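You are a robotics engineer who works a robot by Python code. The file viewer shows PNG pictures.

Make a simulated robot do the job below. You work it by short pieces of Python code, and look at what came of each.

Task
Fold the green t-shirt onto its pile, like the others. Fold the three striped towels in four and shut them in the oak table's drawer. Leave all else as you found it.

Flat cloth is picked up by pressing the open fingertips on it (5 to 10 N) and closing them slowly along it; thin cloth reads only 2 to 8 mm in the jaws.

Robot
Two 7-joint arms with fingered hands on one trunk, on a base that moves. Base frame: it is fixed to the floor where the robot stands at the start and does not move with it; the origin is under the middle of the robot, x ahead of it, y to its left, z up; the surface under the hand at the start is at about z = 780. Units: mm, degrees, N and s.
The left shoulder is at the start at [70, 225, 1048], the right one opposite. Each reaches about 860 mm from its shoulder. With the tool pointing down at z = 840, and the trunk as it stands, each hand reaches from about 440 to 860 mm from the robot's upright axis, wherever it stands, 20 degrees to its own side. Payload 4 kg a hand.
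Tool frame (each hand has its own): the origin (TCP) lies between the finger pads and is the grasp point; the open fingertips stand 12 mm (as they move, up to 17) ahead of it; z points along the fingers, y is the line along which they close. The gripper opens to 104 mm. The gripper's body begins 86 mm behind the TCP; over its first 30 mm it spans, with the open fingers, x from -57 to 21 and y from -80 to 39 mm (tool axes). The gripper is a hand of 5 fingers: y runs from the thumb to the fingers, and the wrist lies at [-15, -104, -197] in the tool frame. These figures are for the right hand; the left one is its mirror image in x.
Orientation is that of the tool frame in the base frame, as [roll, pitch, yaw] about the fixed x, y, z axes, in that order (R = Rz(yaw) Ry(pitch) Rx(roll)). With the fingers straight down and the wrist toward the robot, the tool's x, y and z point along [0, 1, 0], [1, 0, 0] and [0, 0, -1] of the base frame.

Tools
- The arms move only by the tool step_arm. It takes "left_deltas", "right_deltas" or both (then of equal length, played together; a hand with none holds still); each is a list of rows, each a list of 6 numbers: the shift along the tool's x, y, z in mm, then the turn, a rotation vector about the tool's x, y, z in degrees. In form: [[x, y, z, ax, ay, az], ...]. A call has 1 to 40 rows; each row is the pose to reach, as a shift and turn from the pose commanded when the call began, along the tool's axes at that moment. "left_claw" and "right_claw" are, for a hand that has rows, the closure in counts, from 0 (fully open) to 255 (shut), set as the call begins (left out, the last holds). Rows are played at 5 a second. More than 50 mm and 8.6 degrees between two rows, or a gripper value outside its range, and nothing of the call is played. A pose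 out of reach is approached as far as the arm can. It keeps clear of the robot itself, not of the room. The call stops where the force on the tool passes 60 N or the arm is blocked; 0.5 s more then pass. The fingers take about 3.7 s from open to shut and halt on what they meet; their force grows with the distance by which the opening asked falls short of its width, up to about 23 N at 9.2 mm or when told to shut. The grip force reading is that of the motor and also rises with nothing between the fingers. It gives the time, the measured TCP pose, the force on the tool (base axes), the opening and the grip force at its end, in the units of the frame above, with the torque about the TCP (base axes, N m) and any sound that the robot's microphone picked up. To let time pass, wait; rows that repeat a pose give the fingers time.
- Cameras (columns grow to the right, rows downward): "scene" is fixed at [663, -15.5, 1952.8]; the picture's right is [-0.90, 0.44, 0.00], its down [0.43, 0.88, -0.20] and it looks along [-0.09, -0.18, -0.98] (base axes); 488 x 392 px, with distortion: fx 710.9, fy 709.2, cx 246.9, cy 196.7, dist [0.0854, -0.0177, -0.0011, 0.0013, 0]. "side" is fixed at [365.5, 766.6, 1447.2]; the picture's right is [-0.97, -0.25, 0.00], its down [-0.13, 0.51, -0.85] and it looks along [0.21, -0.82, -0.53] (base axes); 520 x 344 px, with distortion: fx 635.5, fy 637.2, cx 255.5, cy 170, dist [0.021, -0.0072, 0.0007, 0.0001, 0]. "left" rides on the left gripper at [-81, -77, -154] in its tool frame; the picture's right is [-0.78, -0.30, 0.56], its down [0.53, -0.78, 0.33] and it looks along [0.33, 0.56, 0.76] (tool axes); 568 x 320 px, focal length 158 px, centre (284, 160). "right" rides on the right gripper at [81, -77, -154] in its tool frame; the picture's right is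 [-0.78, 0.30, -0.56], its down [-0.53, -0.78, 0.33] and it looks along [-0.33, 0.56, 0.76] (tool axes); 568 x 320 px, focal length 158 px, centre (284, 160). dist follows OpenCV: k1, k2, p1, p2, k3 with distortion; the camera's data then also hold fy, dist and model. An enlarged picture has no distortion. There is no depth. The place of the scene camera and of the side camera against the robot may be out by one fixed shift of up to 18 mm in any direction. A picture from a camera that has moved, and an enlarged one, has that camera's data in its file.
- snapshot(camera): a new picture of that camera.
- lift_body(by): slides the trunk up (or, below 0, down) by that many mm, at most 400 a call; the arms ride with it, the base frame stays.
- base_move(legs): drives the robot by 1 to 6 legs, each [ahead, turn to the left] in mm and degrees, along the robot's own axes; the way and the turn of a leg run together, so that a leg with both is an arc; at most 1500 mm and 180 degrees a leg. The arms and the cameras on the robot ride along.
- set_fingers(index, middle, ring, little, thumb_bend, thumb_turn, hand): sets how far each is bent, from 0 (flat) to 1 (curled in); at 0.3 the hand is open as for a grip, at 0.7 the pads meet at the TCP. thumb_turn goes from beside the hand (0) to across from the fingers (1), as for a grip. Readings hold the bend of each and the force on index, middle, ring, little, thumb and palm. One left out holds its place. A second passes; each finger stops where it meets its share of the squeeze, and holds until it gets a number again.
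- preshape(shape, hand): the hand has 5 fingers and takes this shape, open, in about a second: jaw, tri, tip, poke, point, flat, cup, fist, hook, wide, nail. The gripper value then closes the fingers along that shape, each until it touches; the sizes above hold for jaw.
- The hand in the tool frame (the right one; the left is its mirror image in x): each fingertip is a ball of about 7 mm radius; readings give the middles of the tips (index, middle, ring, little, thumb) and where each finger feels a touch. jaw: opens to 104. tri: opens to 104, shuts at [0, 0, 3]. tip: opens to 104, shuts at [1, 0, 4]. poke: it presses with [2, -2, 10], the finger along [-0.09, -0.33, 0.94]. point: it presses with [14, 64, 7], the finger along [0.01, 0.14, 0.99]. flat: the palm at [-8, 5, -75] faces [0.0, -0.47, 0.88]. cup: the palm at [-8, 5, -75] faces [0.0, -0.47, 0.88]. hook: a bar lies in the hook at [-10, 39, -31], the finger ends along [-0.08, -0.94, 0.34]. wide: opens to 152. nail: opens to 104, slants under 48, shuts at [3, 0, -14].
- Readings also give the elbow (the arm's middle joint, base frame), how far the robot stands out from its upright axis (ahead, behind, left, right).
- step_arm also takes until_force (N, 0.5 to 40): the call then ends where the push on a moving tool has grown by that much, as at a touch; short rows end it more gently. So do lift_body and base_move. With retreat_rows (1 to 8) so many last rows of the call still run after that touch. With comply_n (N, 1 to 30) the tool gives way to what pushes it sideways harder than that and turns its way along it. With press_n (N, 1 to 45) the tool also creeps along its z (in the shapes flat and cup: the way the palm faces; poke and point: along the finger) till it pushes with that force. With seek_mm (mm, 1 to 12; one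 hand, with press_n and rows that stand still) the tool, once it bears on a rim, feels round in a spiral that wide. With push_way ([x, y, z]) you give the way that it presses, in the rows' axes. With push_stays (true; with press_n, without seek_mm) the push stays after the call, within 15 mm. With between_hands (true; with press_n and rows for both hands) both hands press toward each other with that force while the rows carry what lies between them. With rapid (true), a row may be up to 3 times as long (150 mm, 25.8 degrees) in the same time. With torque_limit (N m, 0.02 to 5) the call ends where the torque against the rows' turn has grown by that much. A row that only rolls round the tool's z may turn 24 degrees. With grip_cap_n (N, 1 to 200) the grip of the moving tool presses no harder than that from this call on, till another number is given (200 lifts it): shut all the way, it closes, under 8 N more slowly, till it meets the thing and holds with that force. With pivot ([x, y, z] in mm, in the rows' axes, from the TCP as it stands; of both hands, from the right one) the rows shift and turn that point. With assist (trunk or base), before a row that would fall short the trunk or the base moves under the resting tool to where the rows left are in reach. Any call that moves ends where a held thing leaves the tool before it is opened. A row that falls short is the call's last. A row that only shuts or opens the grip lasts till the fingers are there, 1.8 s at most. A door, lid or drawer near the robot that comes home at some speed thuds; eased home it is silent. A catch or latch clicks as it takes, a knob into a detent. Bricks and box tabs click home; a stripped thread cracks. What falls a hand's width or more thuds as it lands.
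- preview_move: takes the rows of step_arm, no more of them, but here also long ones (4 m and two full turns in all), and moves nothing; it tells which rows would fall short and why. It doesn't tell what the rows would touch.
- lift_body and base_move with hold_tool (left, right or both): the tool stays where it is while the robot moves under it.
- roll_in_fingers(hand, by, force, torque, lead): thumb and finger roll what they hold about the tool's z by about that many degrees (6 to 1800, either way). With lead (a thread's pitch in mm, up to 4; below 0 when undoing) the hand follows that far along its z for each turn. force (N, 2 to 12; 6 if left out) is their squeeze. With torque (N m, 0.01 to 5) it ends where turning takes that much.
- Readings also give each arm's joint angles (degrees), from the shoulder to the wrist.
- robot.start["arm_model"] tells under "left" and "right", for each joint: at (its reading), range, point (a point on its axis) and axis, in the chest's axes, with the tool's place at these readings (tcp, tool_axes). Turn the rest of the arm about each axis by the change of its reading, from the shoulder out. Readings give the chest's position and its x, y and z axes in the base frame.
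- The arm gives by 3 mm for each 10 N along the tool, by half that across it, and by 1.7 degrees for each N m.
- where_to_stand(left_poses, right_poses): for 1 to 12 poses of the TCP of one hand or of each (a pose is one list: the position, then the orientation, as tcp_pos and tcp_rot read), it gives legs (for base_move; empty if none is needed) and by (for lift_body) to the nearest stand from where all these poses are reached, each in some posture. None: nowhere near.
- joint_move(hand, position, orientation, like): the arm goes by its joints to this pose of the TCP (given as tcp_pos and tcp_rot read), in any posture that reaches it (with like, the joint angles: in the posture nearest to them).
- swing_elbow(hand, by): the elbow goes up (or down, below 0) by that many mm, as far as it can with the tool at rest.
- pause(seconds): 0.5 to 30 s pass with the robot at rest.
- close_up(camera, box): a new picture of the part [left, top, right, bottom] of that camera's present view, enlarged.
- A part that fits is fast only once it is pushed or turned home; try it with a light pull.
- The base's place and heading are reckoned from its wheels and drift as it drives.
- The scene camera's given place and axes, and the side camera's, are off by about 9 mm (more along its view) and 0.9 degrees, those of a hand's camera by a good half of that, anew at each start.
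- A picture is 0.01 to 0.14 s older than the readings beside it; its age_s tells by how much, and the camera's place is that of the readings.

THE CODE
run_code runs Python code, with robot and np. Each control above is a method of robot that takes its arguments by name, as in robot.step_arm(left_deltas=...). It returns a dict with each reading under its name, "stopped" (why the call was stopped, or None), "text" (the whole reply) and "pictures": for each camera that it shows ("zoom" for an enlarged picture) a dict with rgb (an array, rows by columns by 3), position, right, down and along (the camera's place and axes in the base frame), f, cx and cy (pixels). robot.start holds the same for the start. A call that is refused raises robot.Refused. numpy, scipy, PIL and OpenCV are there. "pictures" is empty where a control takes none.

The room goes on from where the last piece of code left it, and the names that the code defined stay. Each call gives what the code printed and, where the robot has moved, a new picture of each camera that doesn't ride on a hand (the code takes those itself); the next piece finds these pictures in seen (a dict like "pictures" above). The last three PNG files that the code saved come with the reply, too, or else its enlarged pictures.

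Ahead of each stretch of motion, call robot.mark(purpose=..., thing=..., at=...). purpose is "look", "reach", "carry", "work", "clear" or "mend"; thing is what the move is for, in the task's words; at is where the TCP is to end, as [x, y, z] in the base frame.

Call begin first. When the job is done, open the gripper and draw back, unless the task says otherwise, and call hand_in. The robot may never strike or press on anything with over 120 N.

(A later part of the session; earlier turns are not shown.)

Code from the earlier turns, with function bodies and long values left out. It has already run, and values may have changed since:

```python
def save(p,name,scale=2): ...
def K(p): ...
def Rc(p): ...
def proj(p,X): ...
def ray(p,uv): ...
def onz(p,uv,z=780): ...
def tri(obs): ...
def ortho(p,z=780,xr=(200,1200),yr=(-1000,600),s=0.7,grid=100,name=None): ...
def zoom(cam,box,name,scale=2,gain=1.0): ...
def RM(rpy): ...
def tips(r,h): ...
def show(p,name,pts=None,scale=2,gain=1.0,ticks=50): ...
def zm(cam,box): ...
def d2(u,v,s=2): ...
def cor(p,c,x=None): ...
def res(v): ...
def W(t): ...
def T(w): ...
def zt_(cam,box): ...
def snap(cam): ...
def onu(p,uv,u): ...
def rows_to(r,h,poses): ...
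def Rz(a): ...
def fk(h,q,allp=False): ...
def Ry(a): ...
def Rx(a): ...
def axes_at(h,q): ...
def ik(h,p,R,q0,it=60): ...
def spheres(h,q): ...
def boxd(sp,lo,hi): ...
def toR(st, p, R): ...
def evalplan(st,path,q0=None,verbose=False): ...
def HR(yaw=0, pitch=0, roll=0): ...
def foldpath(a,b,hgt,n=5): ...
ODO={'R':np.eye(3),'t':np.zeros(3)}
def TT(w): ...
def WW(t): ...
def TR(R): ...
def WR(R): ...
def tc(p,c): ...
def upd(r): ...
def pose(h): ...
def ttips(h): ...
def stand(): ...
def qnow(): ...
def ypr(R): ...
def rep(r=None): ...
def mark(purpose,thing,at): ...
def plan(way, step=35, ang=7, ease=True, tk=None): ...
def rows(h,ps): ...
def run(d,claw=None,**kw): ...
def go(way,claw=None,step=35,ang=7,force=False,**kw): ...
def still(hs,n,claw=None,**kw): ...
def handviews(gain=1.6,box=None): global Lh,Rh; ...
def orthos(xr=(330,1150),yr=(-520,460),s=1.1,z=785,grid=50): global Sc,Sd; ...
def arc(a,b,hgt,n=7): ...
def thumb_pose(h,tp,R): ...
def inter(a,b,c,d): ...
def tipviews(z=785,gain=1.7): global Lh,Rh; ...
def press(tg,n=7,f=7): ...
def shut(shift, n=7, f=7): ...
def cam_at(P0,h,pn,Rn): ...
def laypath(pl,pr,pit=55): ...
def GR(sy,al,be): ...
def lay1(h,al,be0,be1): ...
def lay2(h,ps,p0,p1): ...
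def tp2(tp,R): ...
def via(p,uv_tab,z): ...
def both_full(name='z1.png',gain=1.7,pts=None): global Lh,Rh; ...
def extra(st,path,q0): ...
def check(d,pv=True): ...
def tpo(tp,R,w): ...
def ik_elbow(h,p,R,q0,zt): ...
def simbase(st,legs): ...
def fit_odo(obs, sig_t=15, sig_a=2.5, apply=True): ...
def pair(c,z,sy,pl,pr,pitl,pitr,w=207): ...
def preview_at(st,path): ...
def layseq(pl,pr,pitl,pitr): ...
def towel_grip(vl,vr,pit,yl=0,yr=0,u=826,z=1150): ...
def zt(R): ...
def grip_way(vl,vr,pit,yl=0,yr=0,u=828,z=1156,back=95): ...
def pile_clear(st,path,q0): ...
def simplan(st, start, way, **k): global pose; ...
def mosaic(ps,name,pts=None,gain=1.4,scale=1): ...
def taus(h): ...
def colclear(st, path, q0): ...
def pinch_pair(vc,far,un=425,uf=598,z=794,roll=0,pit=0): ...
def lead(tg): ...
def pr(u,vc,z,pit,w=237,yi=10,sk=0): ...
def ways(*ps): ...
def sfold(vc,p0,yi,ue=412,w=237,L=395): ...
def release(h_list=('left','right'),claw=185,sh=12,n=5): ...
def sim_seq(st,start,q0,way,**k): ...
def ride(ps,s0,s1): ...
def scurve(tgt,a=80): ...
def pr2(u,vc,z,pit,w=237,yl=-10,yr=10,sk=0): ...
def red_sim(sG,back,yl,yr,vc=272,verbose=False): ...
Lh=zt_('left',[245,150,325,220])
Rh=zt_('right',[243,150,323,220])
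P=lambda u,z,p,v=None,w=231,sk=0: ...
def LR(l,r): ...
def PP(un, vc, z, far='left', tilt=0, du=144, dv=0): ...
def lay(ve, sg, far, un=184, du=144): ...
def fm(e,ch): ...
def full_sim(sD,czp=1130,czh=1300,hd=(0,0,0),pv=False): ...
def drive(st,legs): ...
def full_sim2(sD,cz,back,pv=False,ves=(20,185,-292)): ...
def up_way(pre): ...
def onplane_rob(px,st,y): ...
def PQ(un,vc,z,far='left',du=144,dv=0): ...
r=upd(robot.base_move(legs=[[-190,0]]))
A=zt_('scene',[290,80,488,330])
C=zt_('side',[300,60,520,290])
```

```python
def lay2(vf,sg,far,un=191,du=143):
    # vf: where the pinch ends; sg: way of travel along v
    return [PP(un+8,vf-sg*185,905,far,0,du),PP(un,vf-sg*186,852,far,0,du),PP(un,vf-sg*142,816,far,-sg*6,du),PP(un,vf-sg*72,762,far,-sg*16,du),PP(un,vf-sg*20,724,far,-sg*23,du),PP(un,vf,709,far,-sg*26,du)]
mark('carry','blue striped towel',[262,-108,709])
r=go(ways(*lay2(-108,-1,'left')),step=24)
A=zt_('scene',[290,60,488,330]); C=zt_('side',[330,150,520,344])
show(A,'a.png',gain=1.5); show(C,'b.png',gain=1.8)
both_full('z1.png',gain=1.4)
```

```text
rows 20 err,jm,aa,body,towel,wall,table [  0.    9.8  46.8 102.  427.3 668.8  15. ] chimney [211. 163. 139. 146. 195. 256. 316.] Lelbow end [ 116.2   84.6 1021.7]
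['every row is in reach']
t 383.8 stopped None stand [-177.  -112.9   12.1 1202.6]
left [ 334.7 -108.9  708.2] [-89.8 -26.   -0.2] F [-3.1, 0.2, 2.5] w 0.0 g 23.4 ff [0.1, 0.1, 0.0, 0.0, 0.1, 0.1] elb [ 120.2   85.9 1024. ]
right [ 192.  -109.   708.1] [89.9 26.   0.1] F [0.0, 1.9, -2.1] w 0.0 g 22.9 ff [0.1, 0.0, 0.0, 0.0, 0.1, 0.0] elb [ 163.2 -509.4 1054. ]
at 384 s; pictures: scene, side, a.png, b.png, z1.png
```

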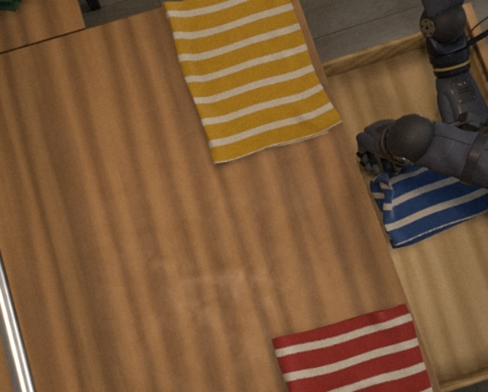

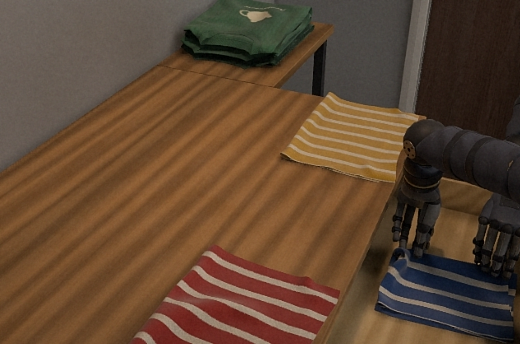

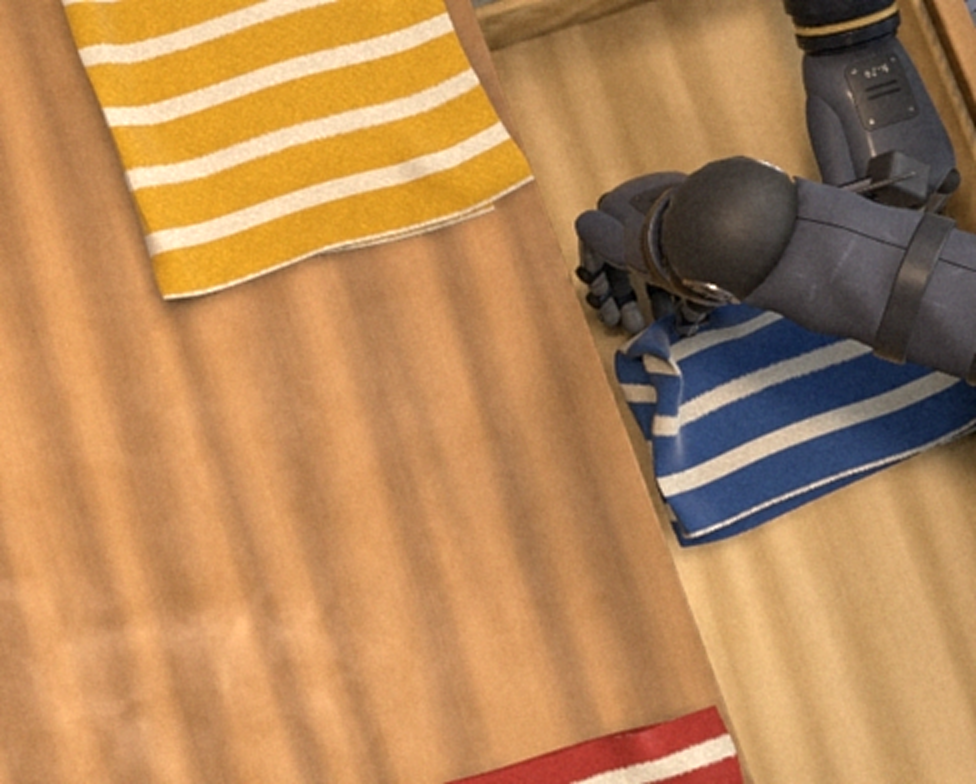

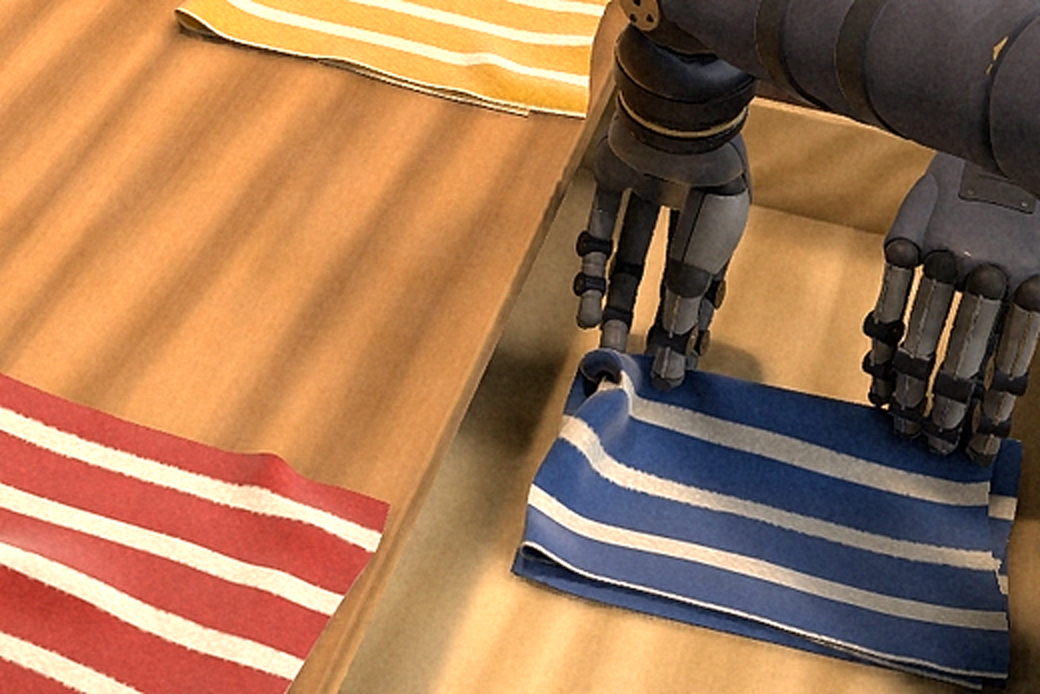

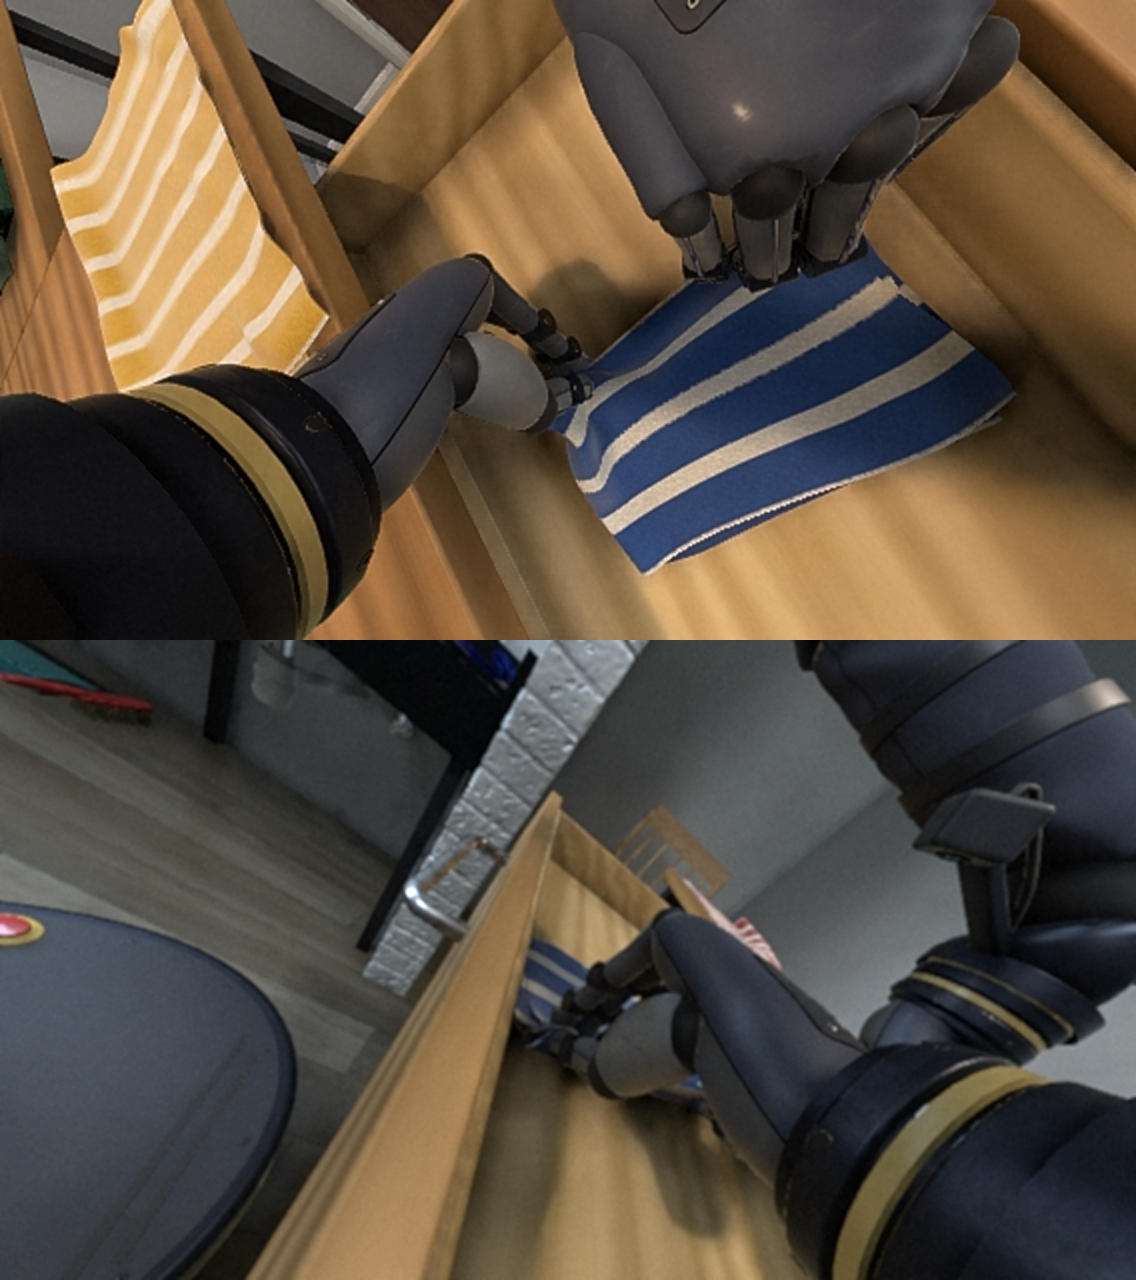

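```python
mark('clear','blue striped towel',[262,-150,800])
r=upd(robot.step_arm(left_deltas=[[0,0,0,0,0,0]]*1,right_deltas=[[0,0,0,0,0,0]]*1,left_claw=190,right_claw=190)); rep(r)
r=go(ways(PP(191,-135,730,'left',24,143),PP(195,-150,810,'left',12,143)),claw=150,step=26)
A=zt_('scene',[290,60,488,330]); C=zt_('side',[330,150,520,344])
show(A,'a.png',gain=1.5); show(C,'b.png',gain=1.8)
both_full('z1.png',gain=1.4)
```

```text
t 385.1 stopped None stand [-177.  -112.5   12.2 1202.6]
left [ 335.  -108.   708.3] [-89.8 -25.9  -0.2] F [-2.2, -1.4, 1.4] w 25.2 g 0.0 ff [0.0, 0.0, 0.0, 0.0, 0.0, 0.0] elb [ 120.    86.8 1024. ]
right [ 191.1 -108.2  708.3] [90.  25.9  0.2] F [-2.5, 0.1, -0.3] w 28.0 g 0.1 ff [0.0, 0.1, 0.0, 0.0, 0.1, 0.0] elb [ 163.2 -509.4 1054. ]
rows 5 err,jm,aa,body,towel,wall,table [  0.1   8.4  47.  103.2 506.1 689.2  14.6] chimney [324. 322. 318. 314. 306.] Lelbow end [ 132.6  129.4 1041.9]
['every row is in reach']
t 386.7 stopped None stand [-176.8 -113.3   12.2 1202.5]
left [ 337.2 -150.5  810.5] [-90.3 -12.2   0.1] F [0.0, 0.6, 0.5] w 40.8 g 0.0 ff [0.1, 0.1, 0.0, 0.1, 0.0, 0.0] elb [ 144.6  138.7 1066. ]
right [ 195.5 -150.3  810.6] [89.8 12.2 -0.1] F [-1.4, 0.2, -3.3] w 42.2 g 0.2 ff [0.0, 0.0, 0.0, 0.0, 0.1, 0.0] elb [ 194.5 -526.4 1187. ]
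at 387 s; pictures: scene, side, a.png, b.png, z1.png
```

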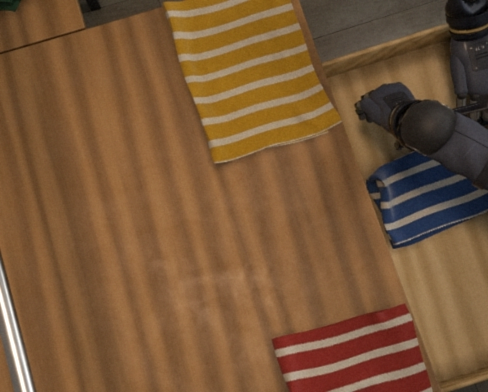

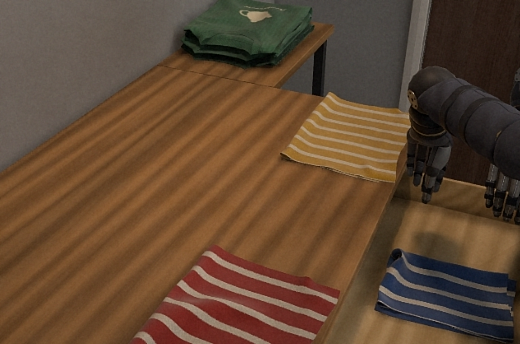

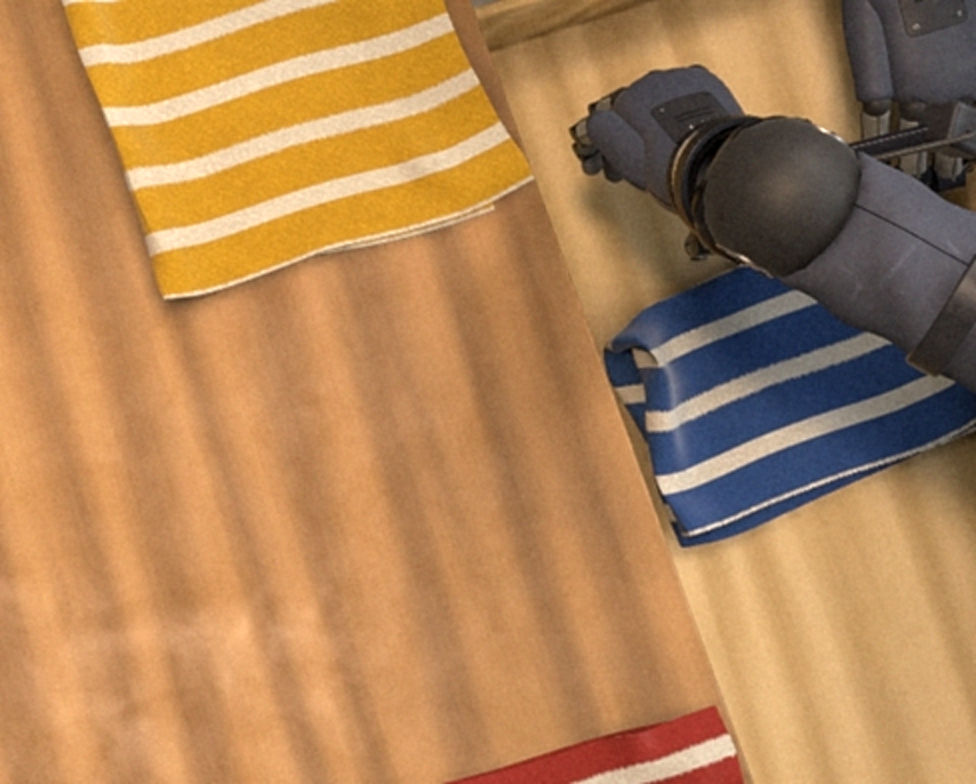

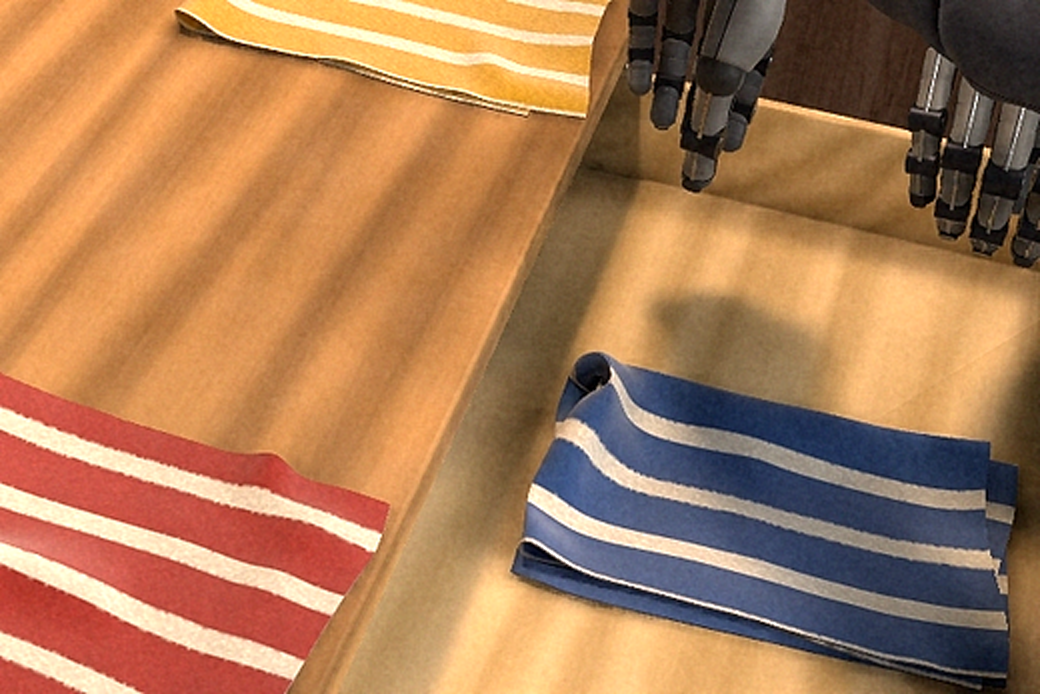

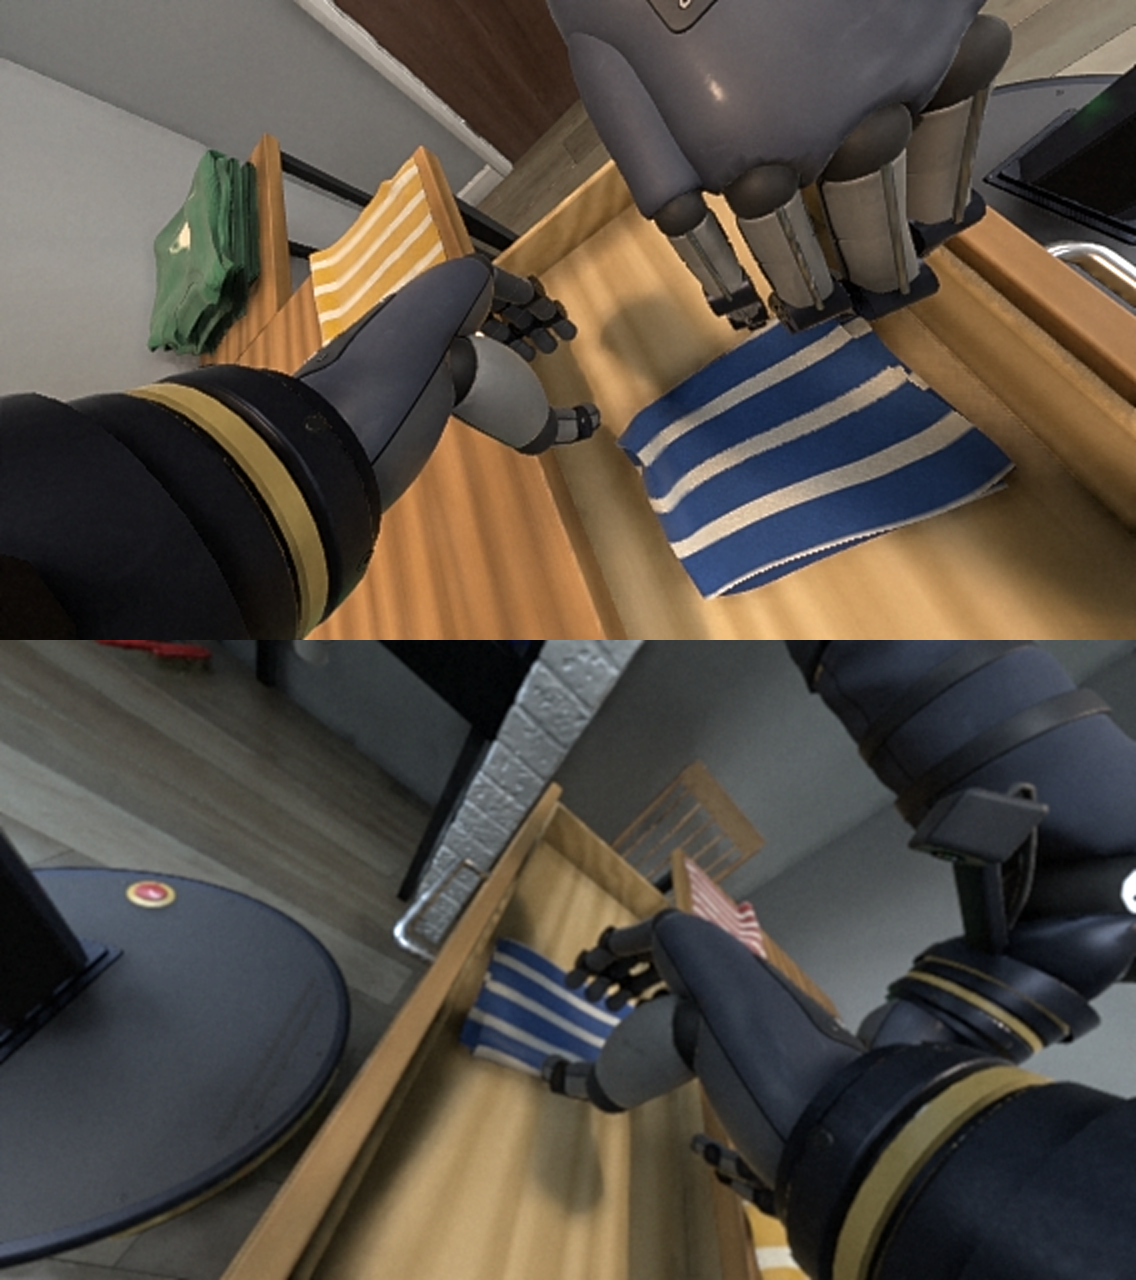

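```python
print('peak',tri([(A,d2(640,330)),(C,d2(597,353))]))
for px in((513,573),(1008,686),(1017,465),(990,443)): print(onz(C,d2(*px),686))
for px in((683,547),(604,350),(740,266)): print('scene',onz(A,d2(*px),688))
s0=stand(); cur={h:pose(h) for h in('left','right')}
for legs in([[198,0]],[[210,0]],[[205,5]]):
    sR=drive(s0,legs)
    hov=ride(PQ(446,272,865,du=134),sR,s0)
    e,ch,q,end,d=sim_seq(s0,cur,qnow(),ways(PP(205,-60,860,'left',4,140),hov)); print(np.round(sR),fm(e,ch),preview_at(s0,d))
    e,ch,q,end,d2_=sim_seq(sR,ride(end,s0,sR),q,ways(PQ(446,272,788,du=134),PQ(446,272,925,du=134),PQ(425,255,962,du=134))); print('  pinch',fm(e,ch),q)
    dd={h:d[h][::2]+list(ride({h:x},sR,s0)[h] for x in d2_[h]) for h in d}; print(preview_at(s0,dd))
    sL=drive(sR,[[-200,0]])
    e,ch,q,end,d=sim_seq(sL,ride(end,sR,sL),q,ways(*lay2(68,-1,'left',197,134))); print('  lay',np.round(sL),fm(e,ch))
```

```text
peak (array([361.1, -97.9, 713.5]), [4.819680288554542, 4.81968028855447])
[367.9  40.6 686. ]
[156.2  18.4 686. ]
[ 166.  -129.3  686. ]
[ 179.5 -140.3  686. ]
scene [370.2  31.1 688. ]
scene [375.6 -98.6 688. ]
scene [ 277.2 -123.8  688. ]
[  17.  -72.   12. 1202.] [0, 9, 45, 143] ch118 ['every row is in reach']
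  pinch [0, 9, 45, 132] ch124 {'left': array([ 72.9,  34.9, -63.7,  60. , 107.4, -90. , -79.3]), 'right': array([ 88. ,  -4.6, -95.8,  77.2,  85.8, -46. ,   5.7])}
['every row is in reach']
  lay [-179. -114.   12. 1202.] [0, 8, 44, 136] ch69
[  28.  -69.   12. 1202.] [0, 9, 45, 143] ch109 ['every row is in reach']
  pinch [0, 10, 45, 134] ch118 {'left': array([ 71.9,  37.2, -63.8,  64.6, 107.9, -88.9, -77.3]), 'right': array([ 88. ,  -4.2, -95.8,  79.9,  83.5, -46.2,   8.9])}
['every row is in reach']
  lay [-167. -111.   12. 1202.] [0, 9, 44, 136] ch58
[  21.  -61.   17. 1202.] [0, 9, 45, 143] ch150 ['every row is in reach']
  pinch [17, 3, 43, 149] ch127 {'left': array([ 72.1,  25.2, -59.1,  55.3, 101.3, -92.9, -79.5]), 'right': array([ 90.6,   3.6, -98.8,  86.1,  82.8, -43.8,  13.6])}
['left hand would fall short: row 8, 9 (row 8: the arm is stretched; short by 7.0 mm and 0.0 degrees; another posture of the arm reaches the last pose; ']
  lay [-170. -120.   17. 1202.] [0, 14, 44, 142] ch89
at 387 s; pictures: scene, side
```

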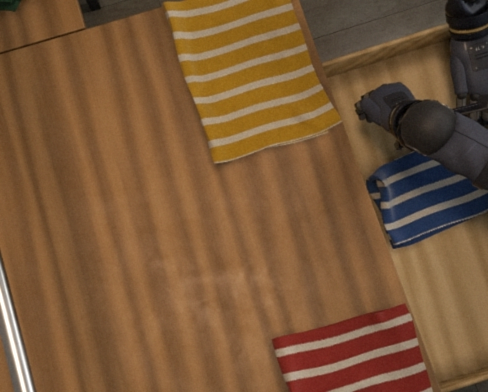

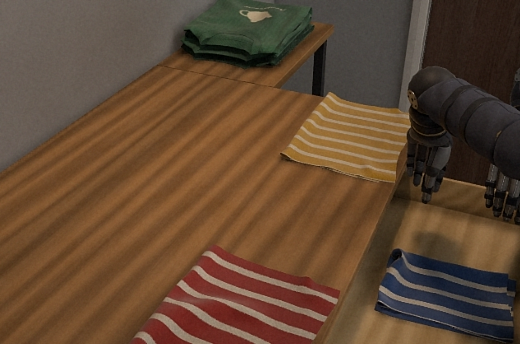

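```python
legs=[[200,0]]; sR=drive(s0,legs)
hov=ride(PQ(446,272,862,du=134),sR,s0)
mark('reach','red striped towel',[513,272,793])
r=go(ways(PP(205,-70,856,'left',4,140),hov),step=40)
r=upd(robot.base_move(legs=legs)); rep(r)
both_full('z1.png',gain=1.4,pts=[(402,447,781),(1089,449,781),(1089,-479,781),(768,-481,781),(446,272,785),(580,272,785)])
pts=np.vstack([ttips('left')[[0,4]],ttips('right')[[0,4]]])
C=zt_('side',[100,170,360,344]); show(C,'b.png',pts,gain=1.8)
```

```text
rows 11 err,jm,aa,body,towel,wall,table [  0.1   9.   44.7 143.4 449.4 645.5  84.5] chimney [268. 237. 207. 184. 163. 146. 132. 123. 119. 118. 123.] Lelbow end [  92.5  312.3 1096.8]
['every row is in reach']
t 392.0 stopped None stand [-177.  -112.4   12.2 1202.5]
left [384.  231.8 859.2] [-89.9   1.2  -0.2] F [-1.8, -0.5, -0.2] w 41.0 g 0.0 ff [0.0, 0.0, 0.1, 0.0, 0.1, 0.1] elb [  92.8  311.5 1095. ]
right [249.3 230.6 861.3] [90.   1.1  0. ] F [-1.4, -1.2, -1.7] w 42.2 g 0.0 ff [0.0, 0.0, 0.0, 0.0, 0.0, 0.1] elb [ 220.  -183.2 1093. ]
t 394.2 stopped None stand [  20.5  -69.    12.3 1202.5]
left [581.  276.5 859.9] [-89.7   1.2  -0.1] F [-0.9, 0.1, 0.5] w 41.0 g 0.1 ff [0.0, 0.0, 0.0, 0.0, 0.0, 0.0] elb [ 290.   356.4 1095. ]
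right [446.2 275.  861.8] [90.2  1.1 -0.1] F [-2.0, -1.2, -0.2] w 42.2 g 0.1 ff [0.1, 0.0, 0.0, 0.0, 0.0, 0.0] elb [ 418.4 -139.1 1093. ]
at 394 s; pictures: scene, side, z1.png, b.png
```

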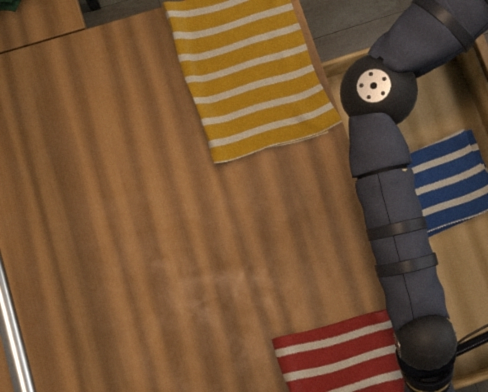

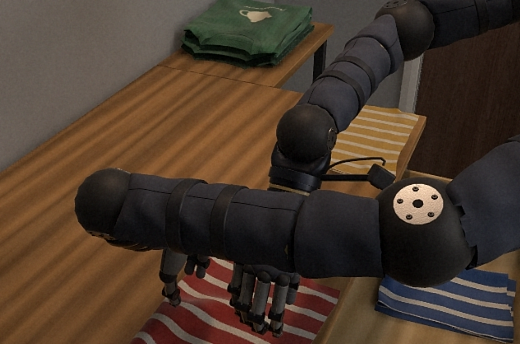

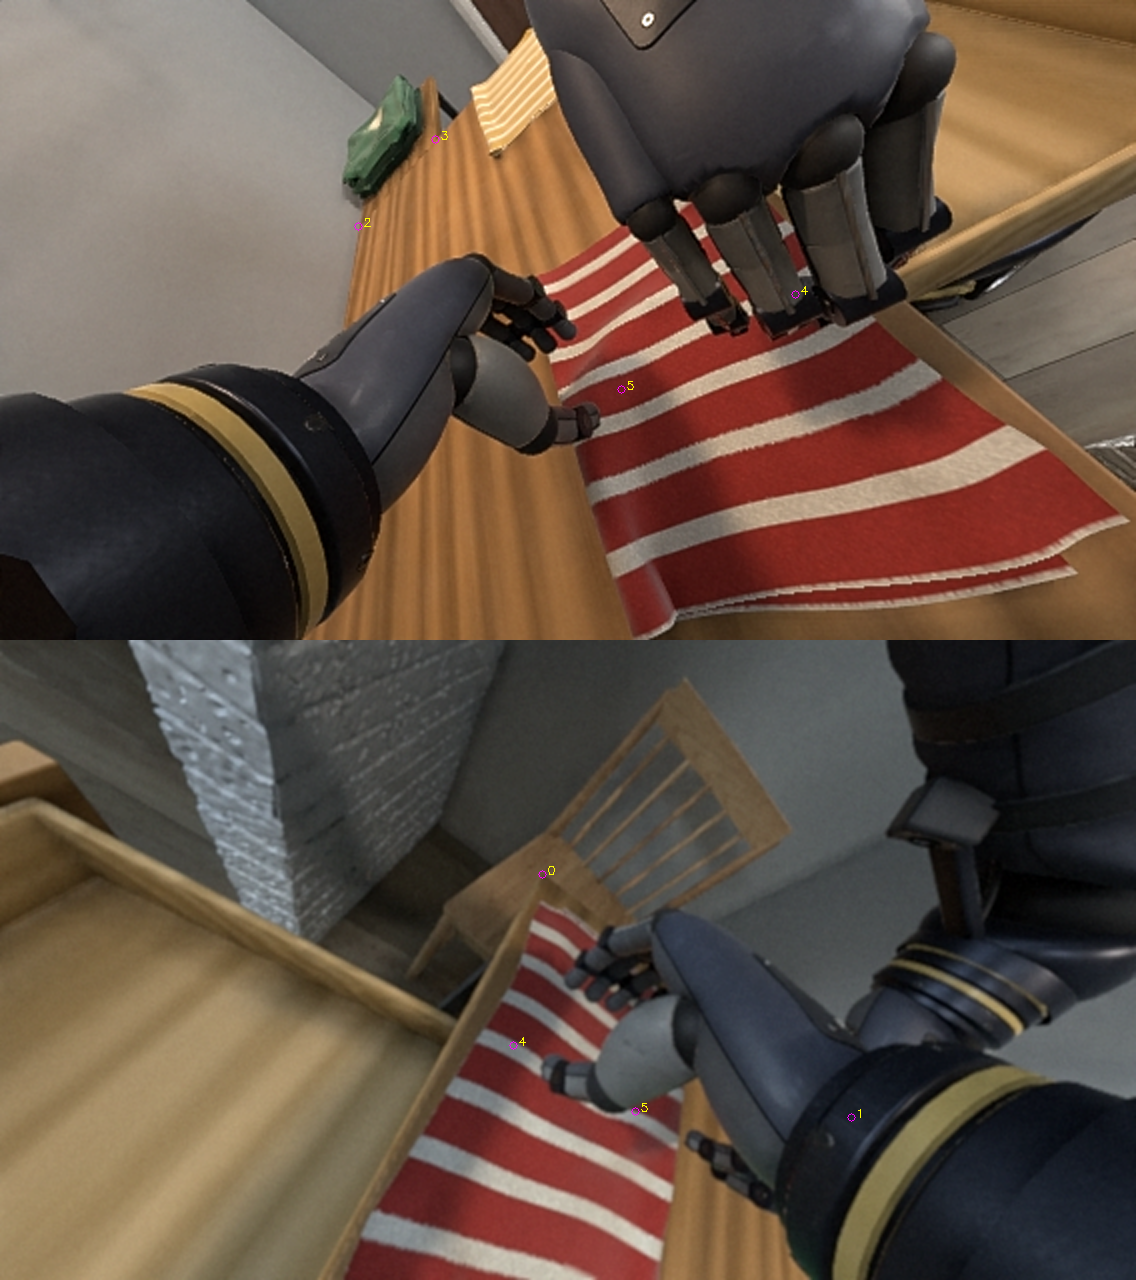

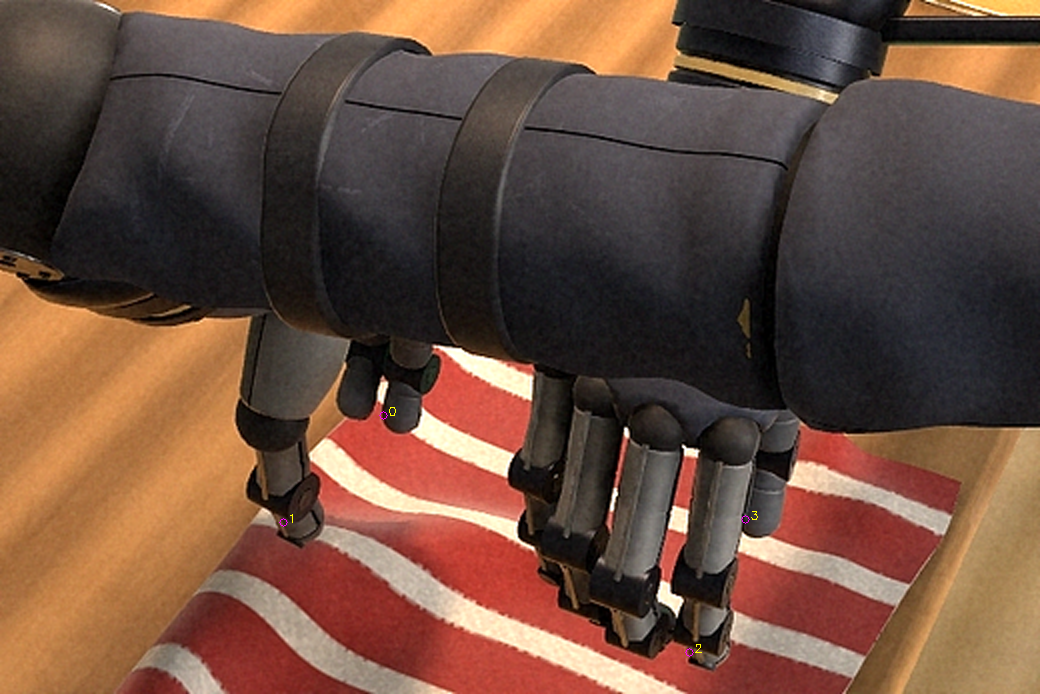

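```python
tl=ttips('left'); tr=ttips('right')
print('side',onz(C,d2(402,413),tl[0][2])-tl[0],onz(C,d2(763,517),tr[4][2])-tr[4],onz(C,d2(298,522),tl[4][2])-tl[4])
print('R table edge',[np.round(onz(Rh,d2(x,y-640),781)) for x,y in((541,878),(455,1025),(322,1275))])
print('R stripes near',[np.round(onz(Rh,d2(x,y-640),786)) for x,y in((541,902),(532,921),(521,957),(506,995),(481,1036),(452,1085),(415,1146),(366,1226))])
print('L left edge',[np.round(onz(Lh,d2(*p),785)) for p in((1129,520),(1077,572),(850,607),(850,588),(676,615))])
print('L stripes',[np.round(onz(Lh,d2(*p),787)) for p in((730,518),(700,455),(670,400),(640,358),(610,327),(595,297),(585,268),(580,256))])
print('L fold',[np.round(onz(Lh,d2(*p),797)) for p in((610,562),(588,492),(560,395),(541,277))])
print('L table edge',[np.round(onz(Lh,d2(*p),781)) for p in((912,306),(1134,495))])
```

```text
side [-5.5 -3.4  0. ] [-5.  -3.3  0. ] [-4.4 -2.   0. ]
R table edge [array([403., 442., 781.]), array([400., 265., 781.]), array([403., 130., 781.])]
R stripes near [array([414., 410., 786.]), array([414., 383., 786.]), array([420., 343., 786.]), array([423., 304., 786.]), array([420., 266., 786.]), array([417., 228., 786.]), array([413., 190., 786.]), array([410., 152., 786.])]
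L left edge [array([418., 409., 785.]), array([442., 419., 785.]), array([518., 416., 785.]), array([514., 410., 785.]), array([602., 404., 785.])]
L stripes [array([549., 370., 787.]), array([548., 335., 787.]), array([549., 297., 787.]), array([555., 258., 787.]), array([567., 219., 787.]), array([568., 183., 787.]), array([565., 145., 787.]), array([565., 128., 787.])]
L fold [array([627., 371., 797.]), array([628., 330., 797.]), array([628., 255., 797.]), array([610., 128., 797.])]
L table edge [array([408., 308., 781.]), array([409., 403., 781.])]
at 394 s; pictures: none, as the robot has not moved
```

```python
ODO['t']=ODO['t']+np.array([-5,-1,0.])
tg=PQ(447,273,797,du=133,dv=-7)
r=go(ways(tg),step=24)
r=press(tg,n=5,f=7)
assert r['left_contact_force'][2]>2.5 and r['right_contact_force'][2]>1.5
r=shut({'left':0,'right':0},n=9,f=7.5)
tipviews()
```

```text
rows 3 err,jm,aa,body,towel,wall,table [  0.   11.5  40.5 121.7 315.8 450.   48.4] chimney [163. 176. 190.] Lelbow end [ 302.1  315.1 1077. ]
['every row is in reach']
t 396.0 stopped None stand [  16.3  -69.6   12.3 1202.4]
left [581.  265.1 797.3] [-89.8   1.2  -0.2] F [-1.3, 1.3, 0.2] w 41.0 g 0.3 ff [0.1, 0.0, 0.0, 0.1, 0.1, 0.0] elb [ 301.9  315.6 1076. ]
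right [447.5 272.7 796.1] [90.2  1.1  0. ] F [-2.4, -0.5, -0.4] w 42.2 g 0.1 ff [0.0, 0.1, 0.0, 0.1, 0.1, 0.0] elb [ 392.6 -131.5 1059. ]
t 397.7 stopped None stand [  14.8  -70.7   12.3 1202.5]
left [580.6 265.4 793. ] [-90.3   0.9   0.2] F [-1.1, 2.7, 7.0] w 44.0 g 0.1 ff [0.1, 0.1, 0.0, 0.0, 0.1, 0.0] elb [ 306.2  309.3 1076. ]
right [446.4 273.4 794.1] [89.7  1.  -0.2] F [-2.4, -0.6, 7.0] w 42.6 g 0.1 ff [0.1, 0.0, 0.1, 0.0, 0.0, 0.0] elb [ 391.1 -128.7 1058. ]
t 401.5 stopped None stand [  14.9  -71.1   12.3 1202.5]
left [580.3 264.8 795. ] [-90.3   1.3   0.2] F [-0.5, -0.9, 7.8] w 0.0 g 22.9 ff [0.0, 0.1, 0.0, 0.0, 0.1, 0.0] elb [ 304.6  312.  1076. ]
right [447.5 273.6 793.7] [89.7  1.2 -0.2] F [0.6, -3.1, 7.8] w 0.0 g 22.8 ff [0.1, 0.0, 0.0, 0.1, 0.0, 0.0] elb [ 391.1 -128.7 1057. ]
at 402 s; pictures: scene, side, z1.png, z2.png
```

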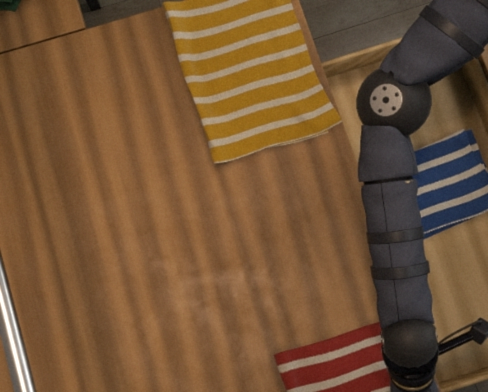

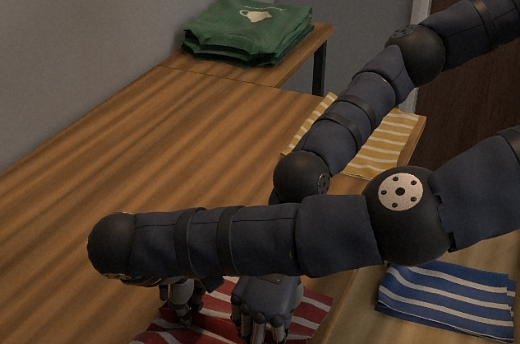

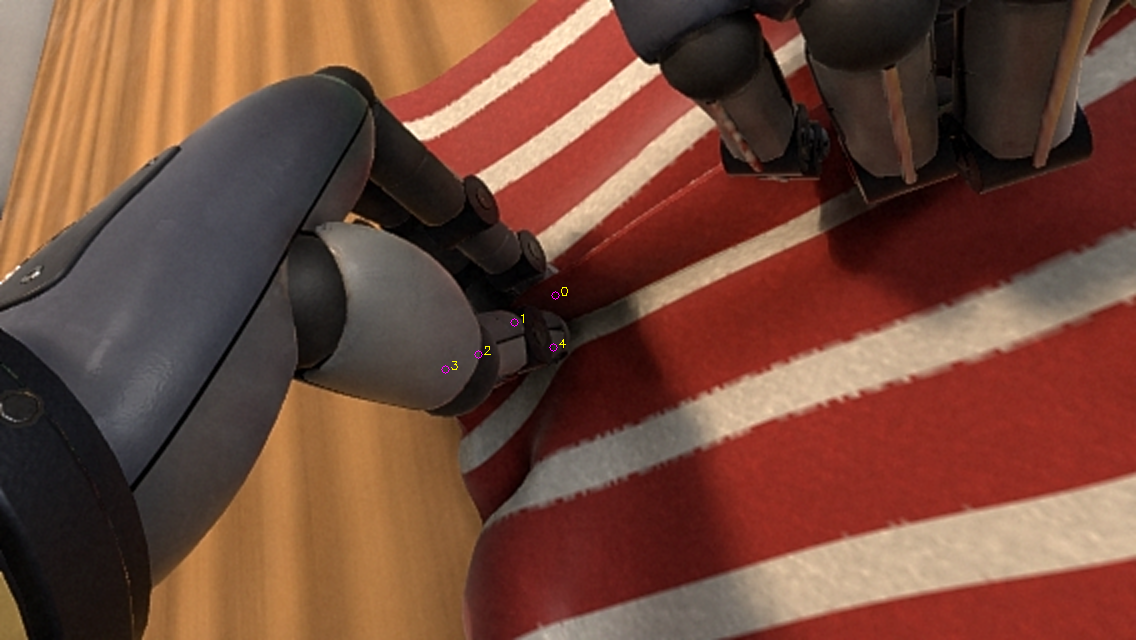

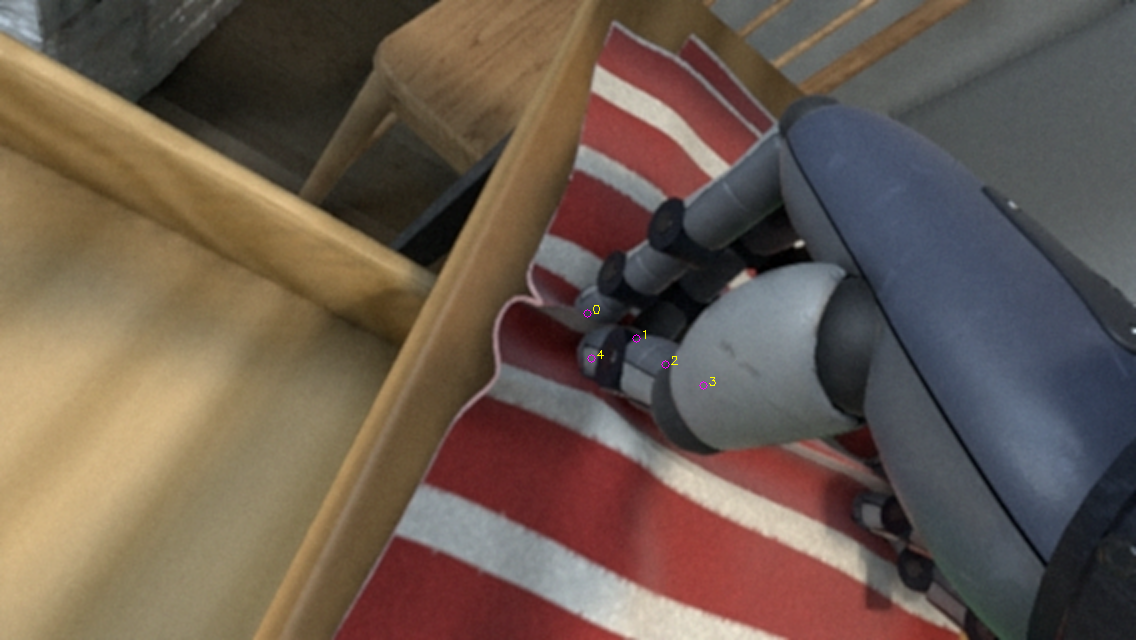

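```python
mark('work','red striped towel',[490,255,962])
r=go(ways(PQ(447,272,842,du=134,dv=-6)),step=16)
both_full('z1.png',gain=1.4)
Rh=zt_('right',[193,110,353,270]); show(Rh,'z2.png',gain=1.7)
```

```text
rows 4 err,jm,aa,body,towel,wall,table [  0.   11.6  40.8 122.9 312.1 449.   55.7] chimney [187. 180. 174. 170.] Lelbow end [ 291.8  338.2 1088.2]
['every row is in reach']
t 402.8 stopped None stand [  16.   -69.8   12.3 1202.4]
left [580.2 266.7 837.6] [-90.2   1.1   0. ] F [-3.2, 1.0, 0.3] w 0.0 g 23.0 ff [0.1, 0.1, 0.0, 0.1, 0.0, 0.0] elb [ 291.6  340.3 1085. ]
right [446.9 271.2 838. ] [90.1  1.2  0.3] F [1.8, -0.8, -3.1] w 0.0 g 23.4 ff [0.0, 0.0, 0.0, 0.1, 0.0, 0.0] elb [ 406.1 -139.3 1076. ]
at 403 s; pictures: scene, side, z1.png, z2.png
```

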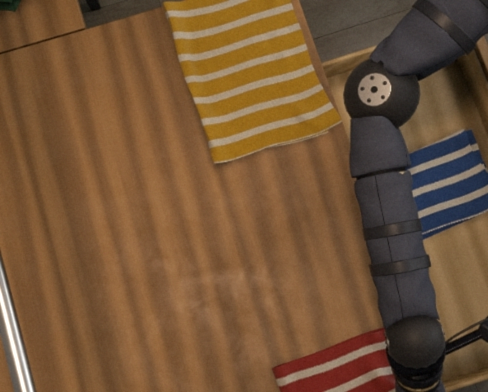

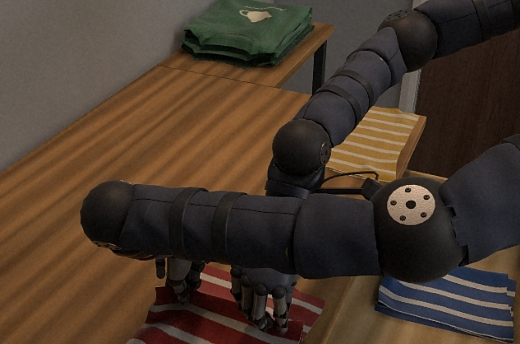

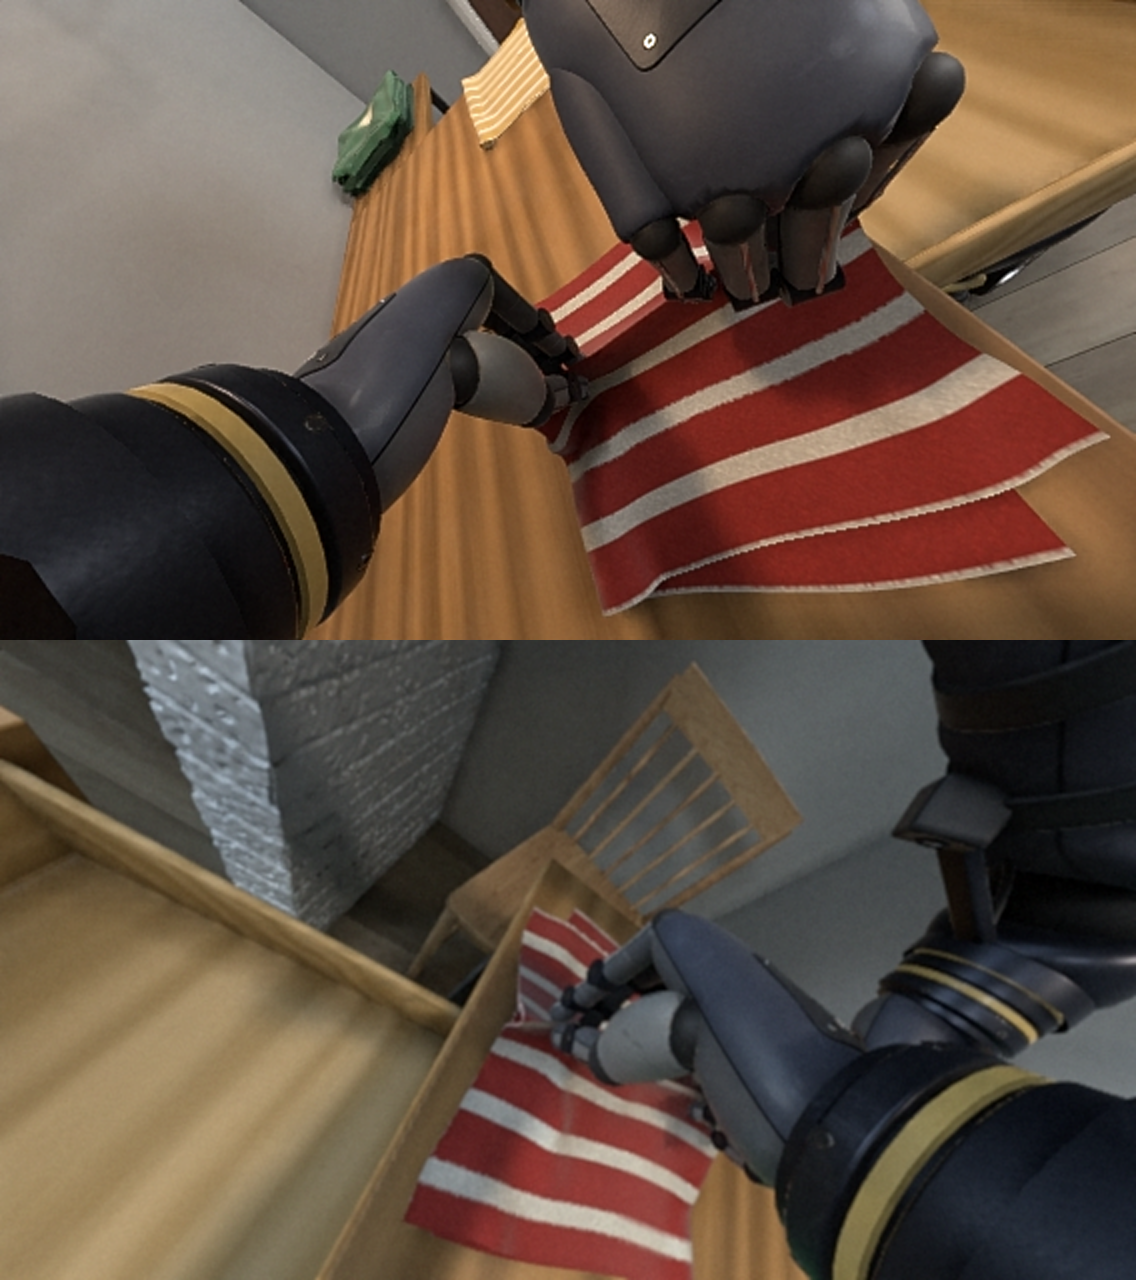

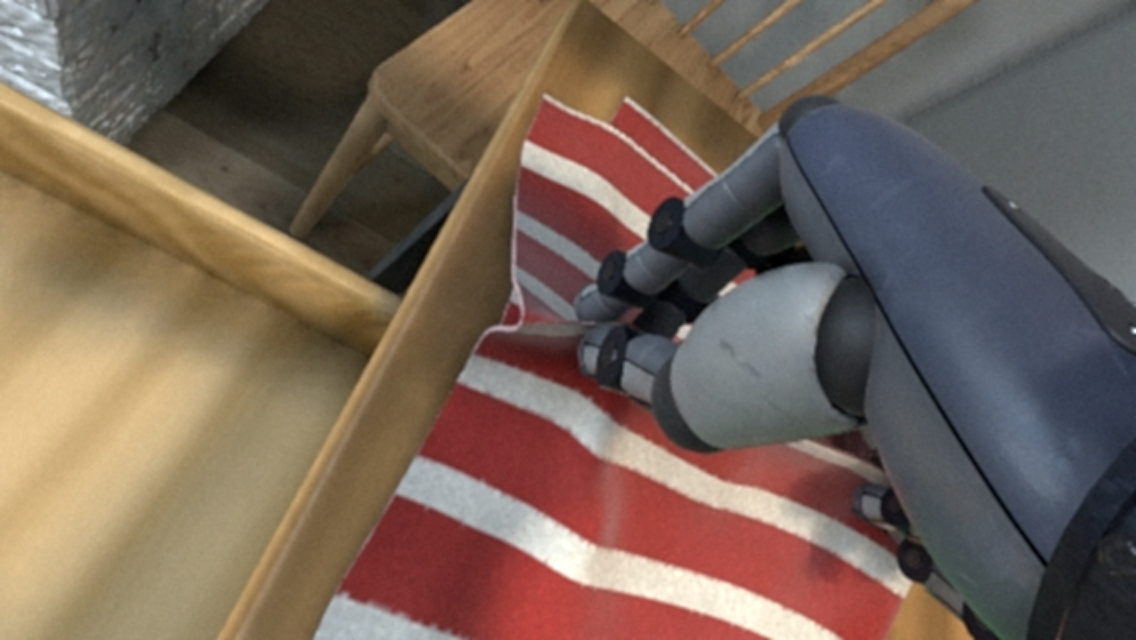

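```python
print('lower corner',onz(Lh,d2(1073,552),783),'upper corner',onz(Lh,d2(1109,436),785),'lower mid',onz(Lh,d2(850,590),783),'upper mid',onz(Lh,d2(850,527),786),'far',onz(Lh,d2(655,593),785))
A=zt_('scene',[250,290,450,392]); C=zt_('side',[200,240,360,344]); Rz_=zt_('right',[190,150,310,310])
show(A,'a.png',gain=1.7); show(C,'b.png',gain=2.0); show(Rz_,'c.png',gain=1.7)
```

```text
lower corner [443.9 400.4 783. ] upper corner [410.4 373.6 785. ] lower mid [513.5 396.7 783. ] upper mid [499.  376.8 786. ] far [600.  379.8 785. ]
at 403 s; pictures: a.png, b.png, c.png
```

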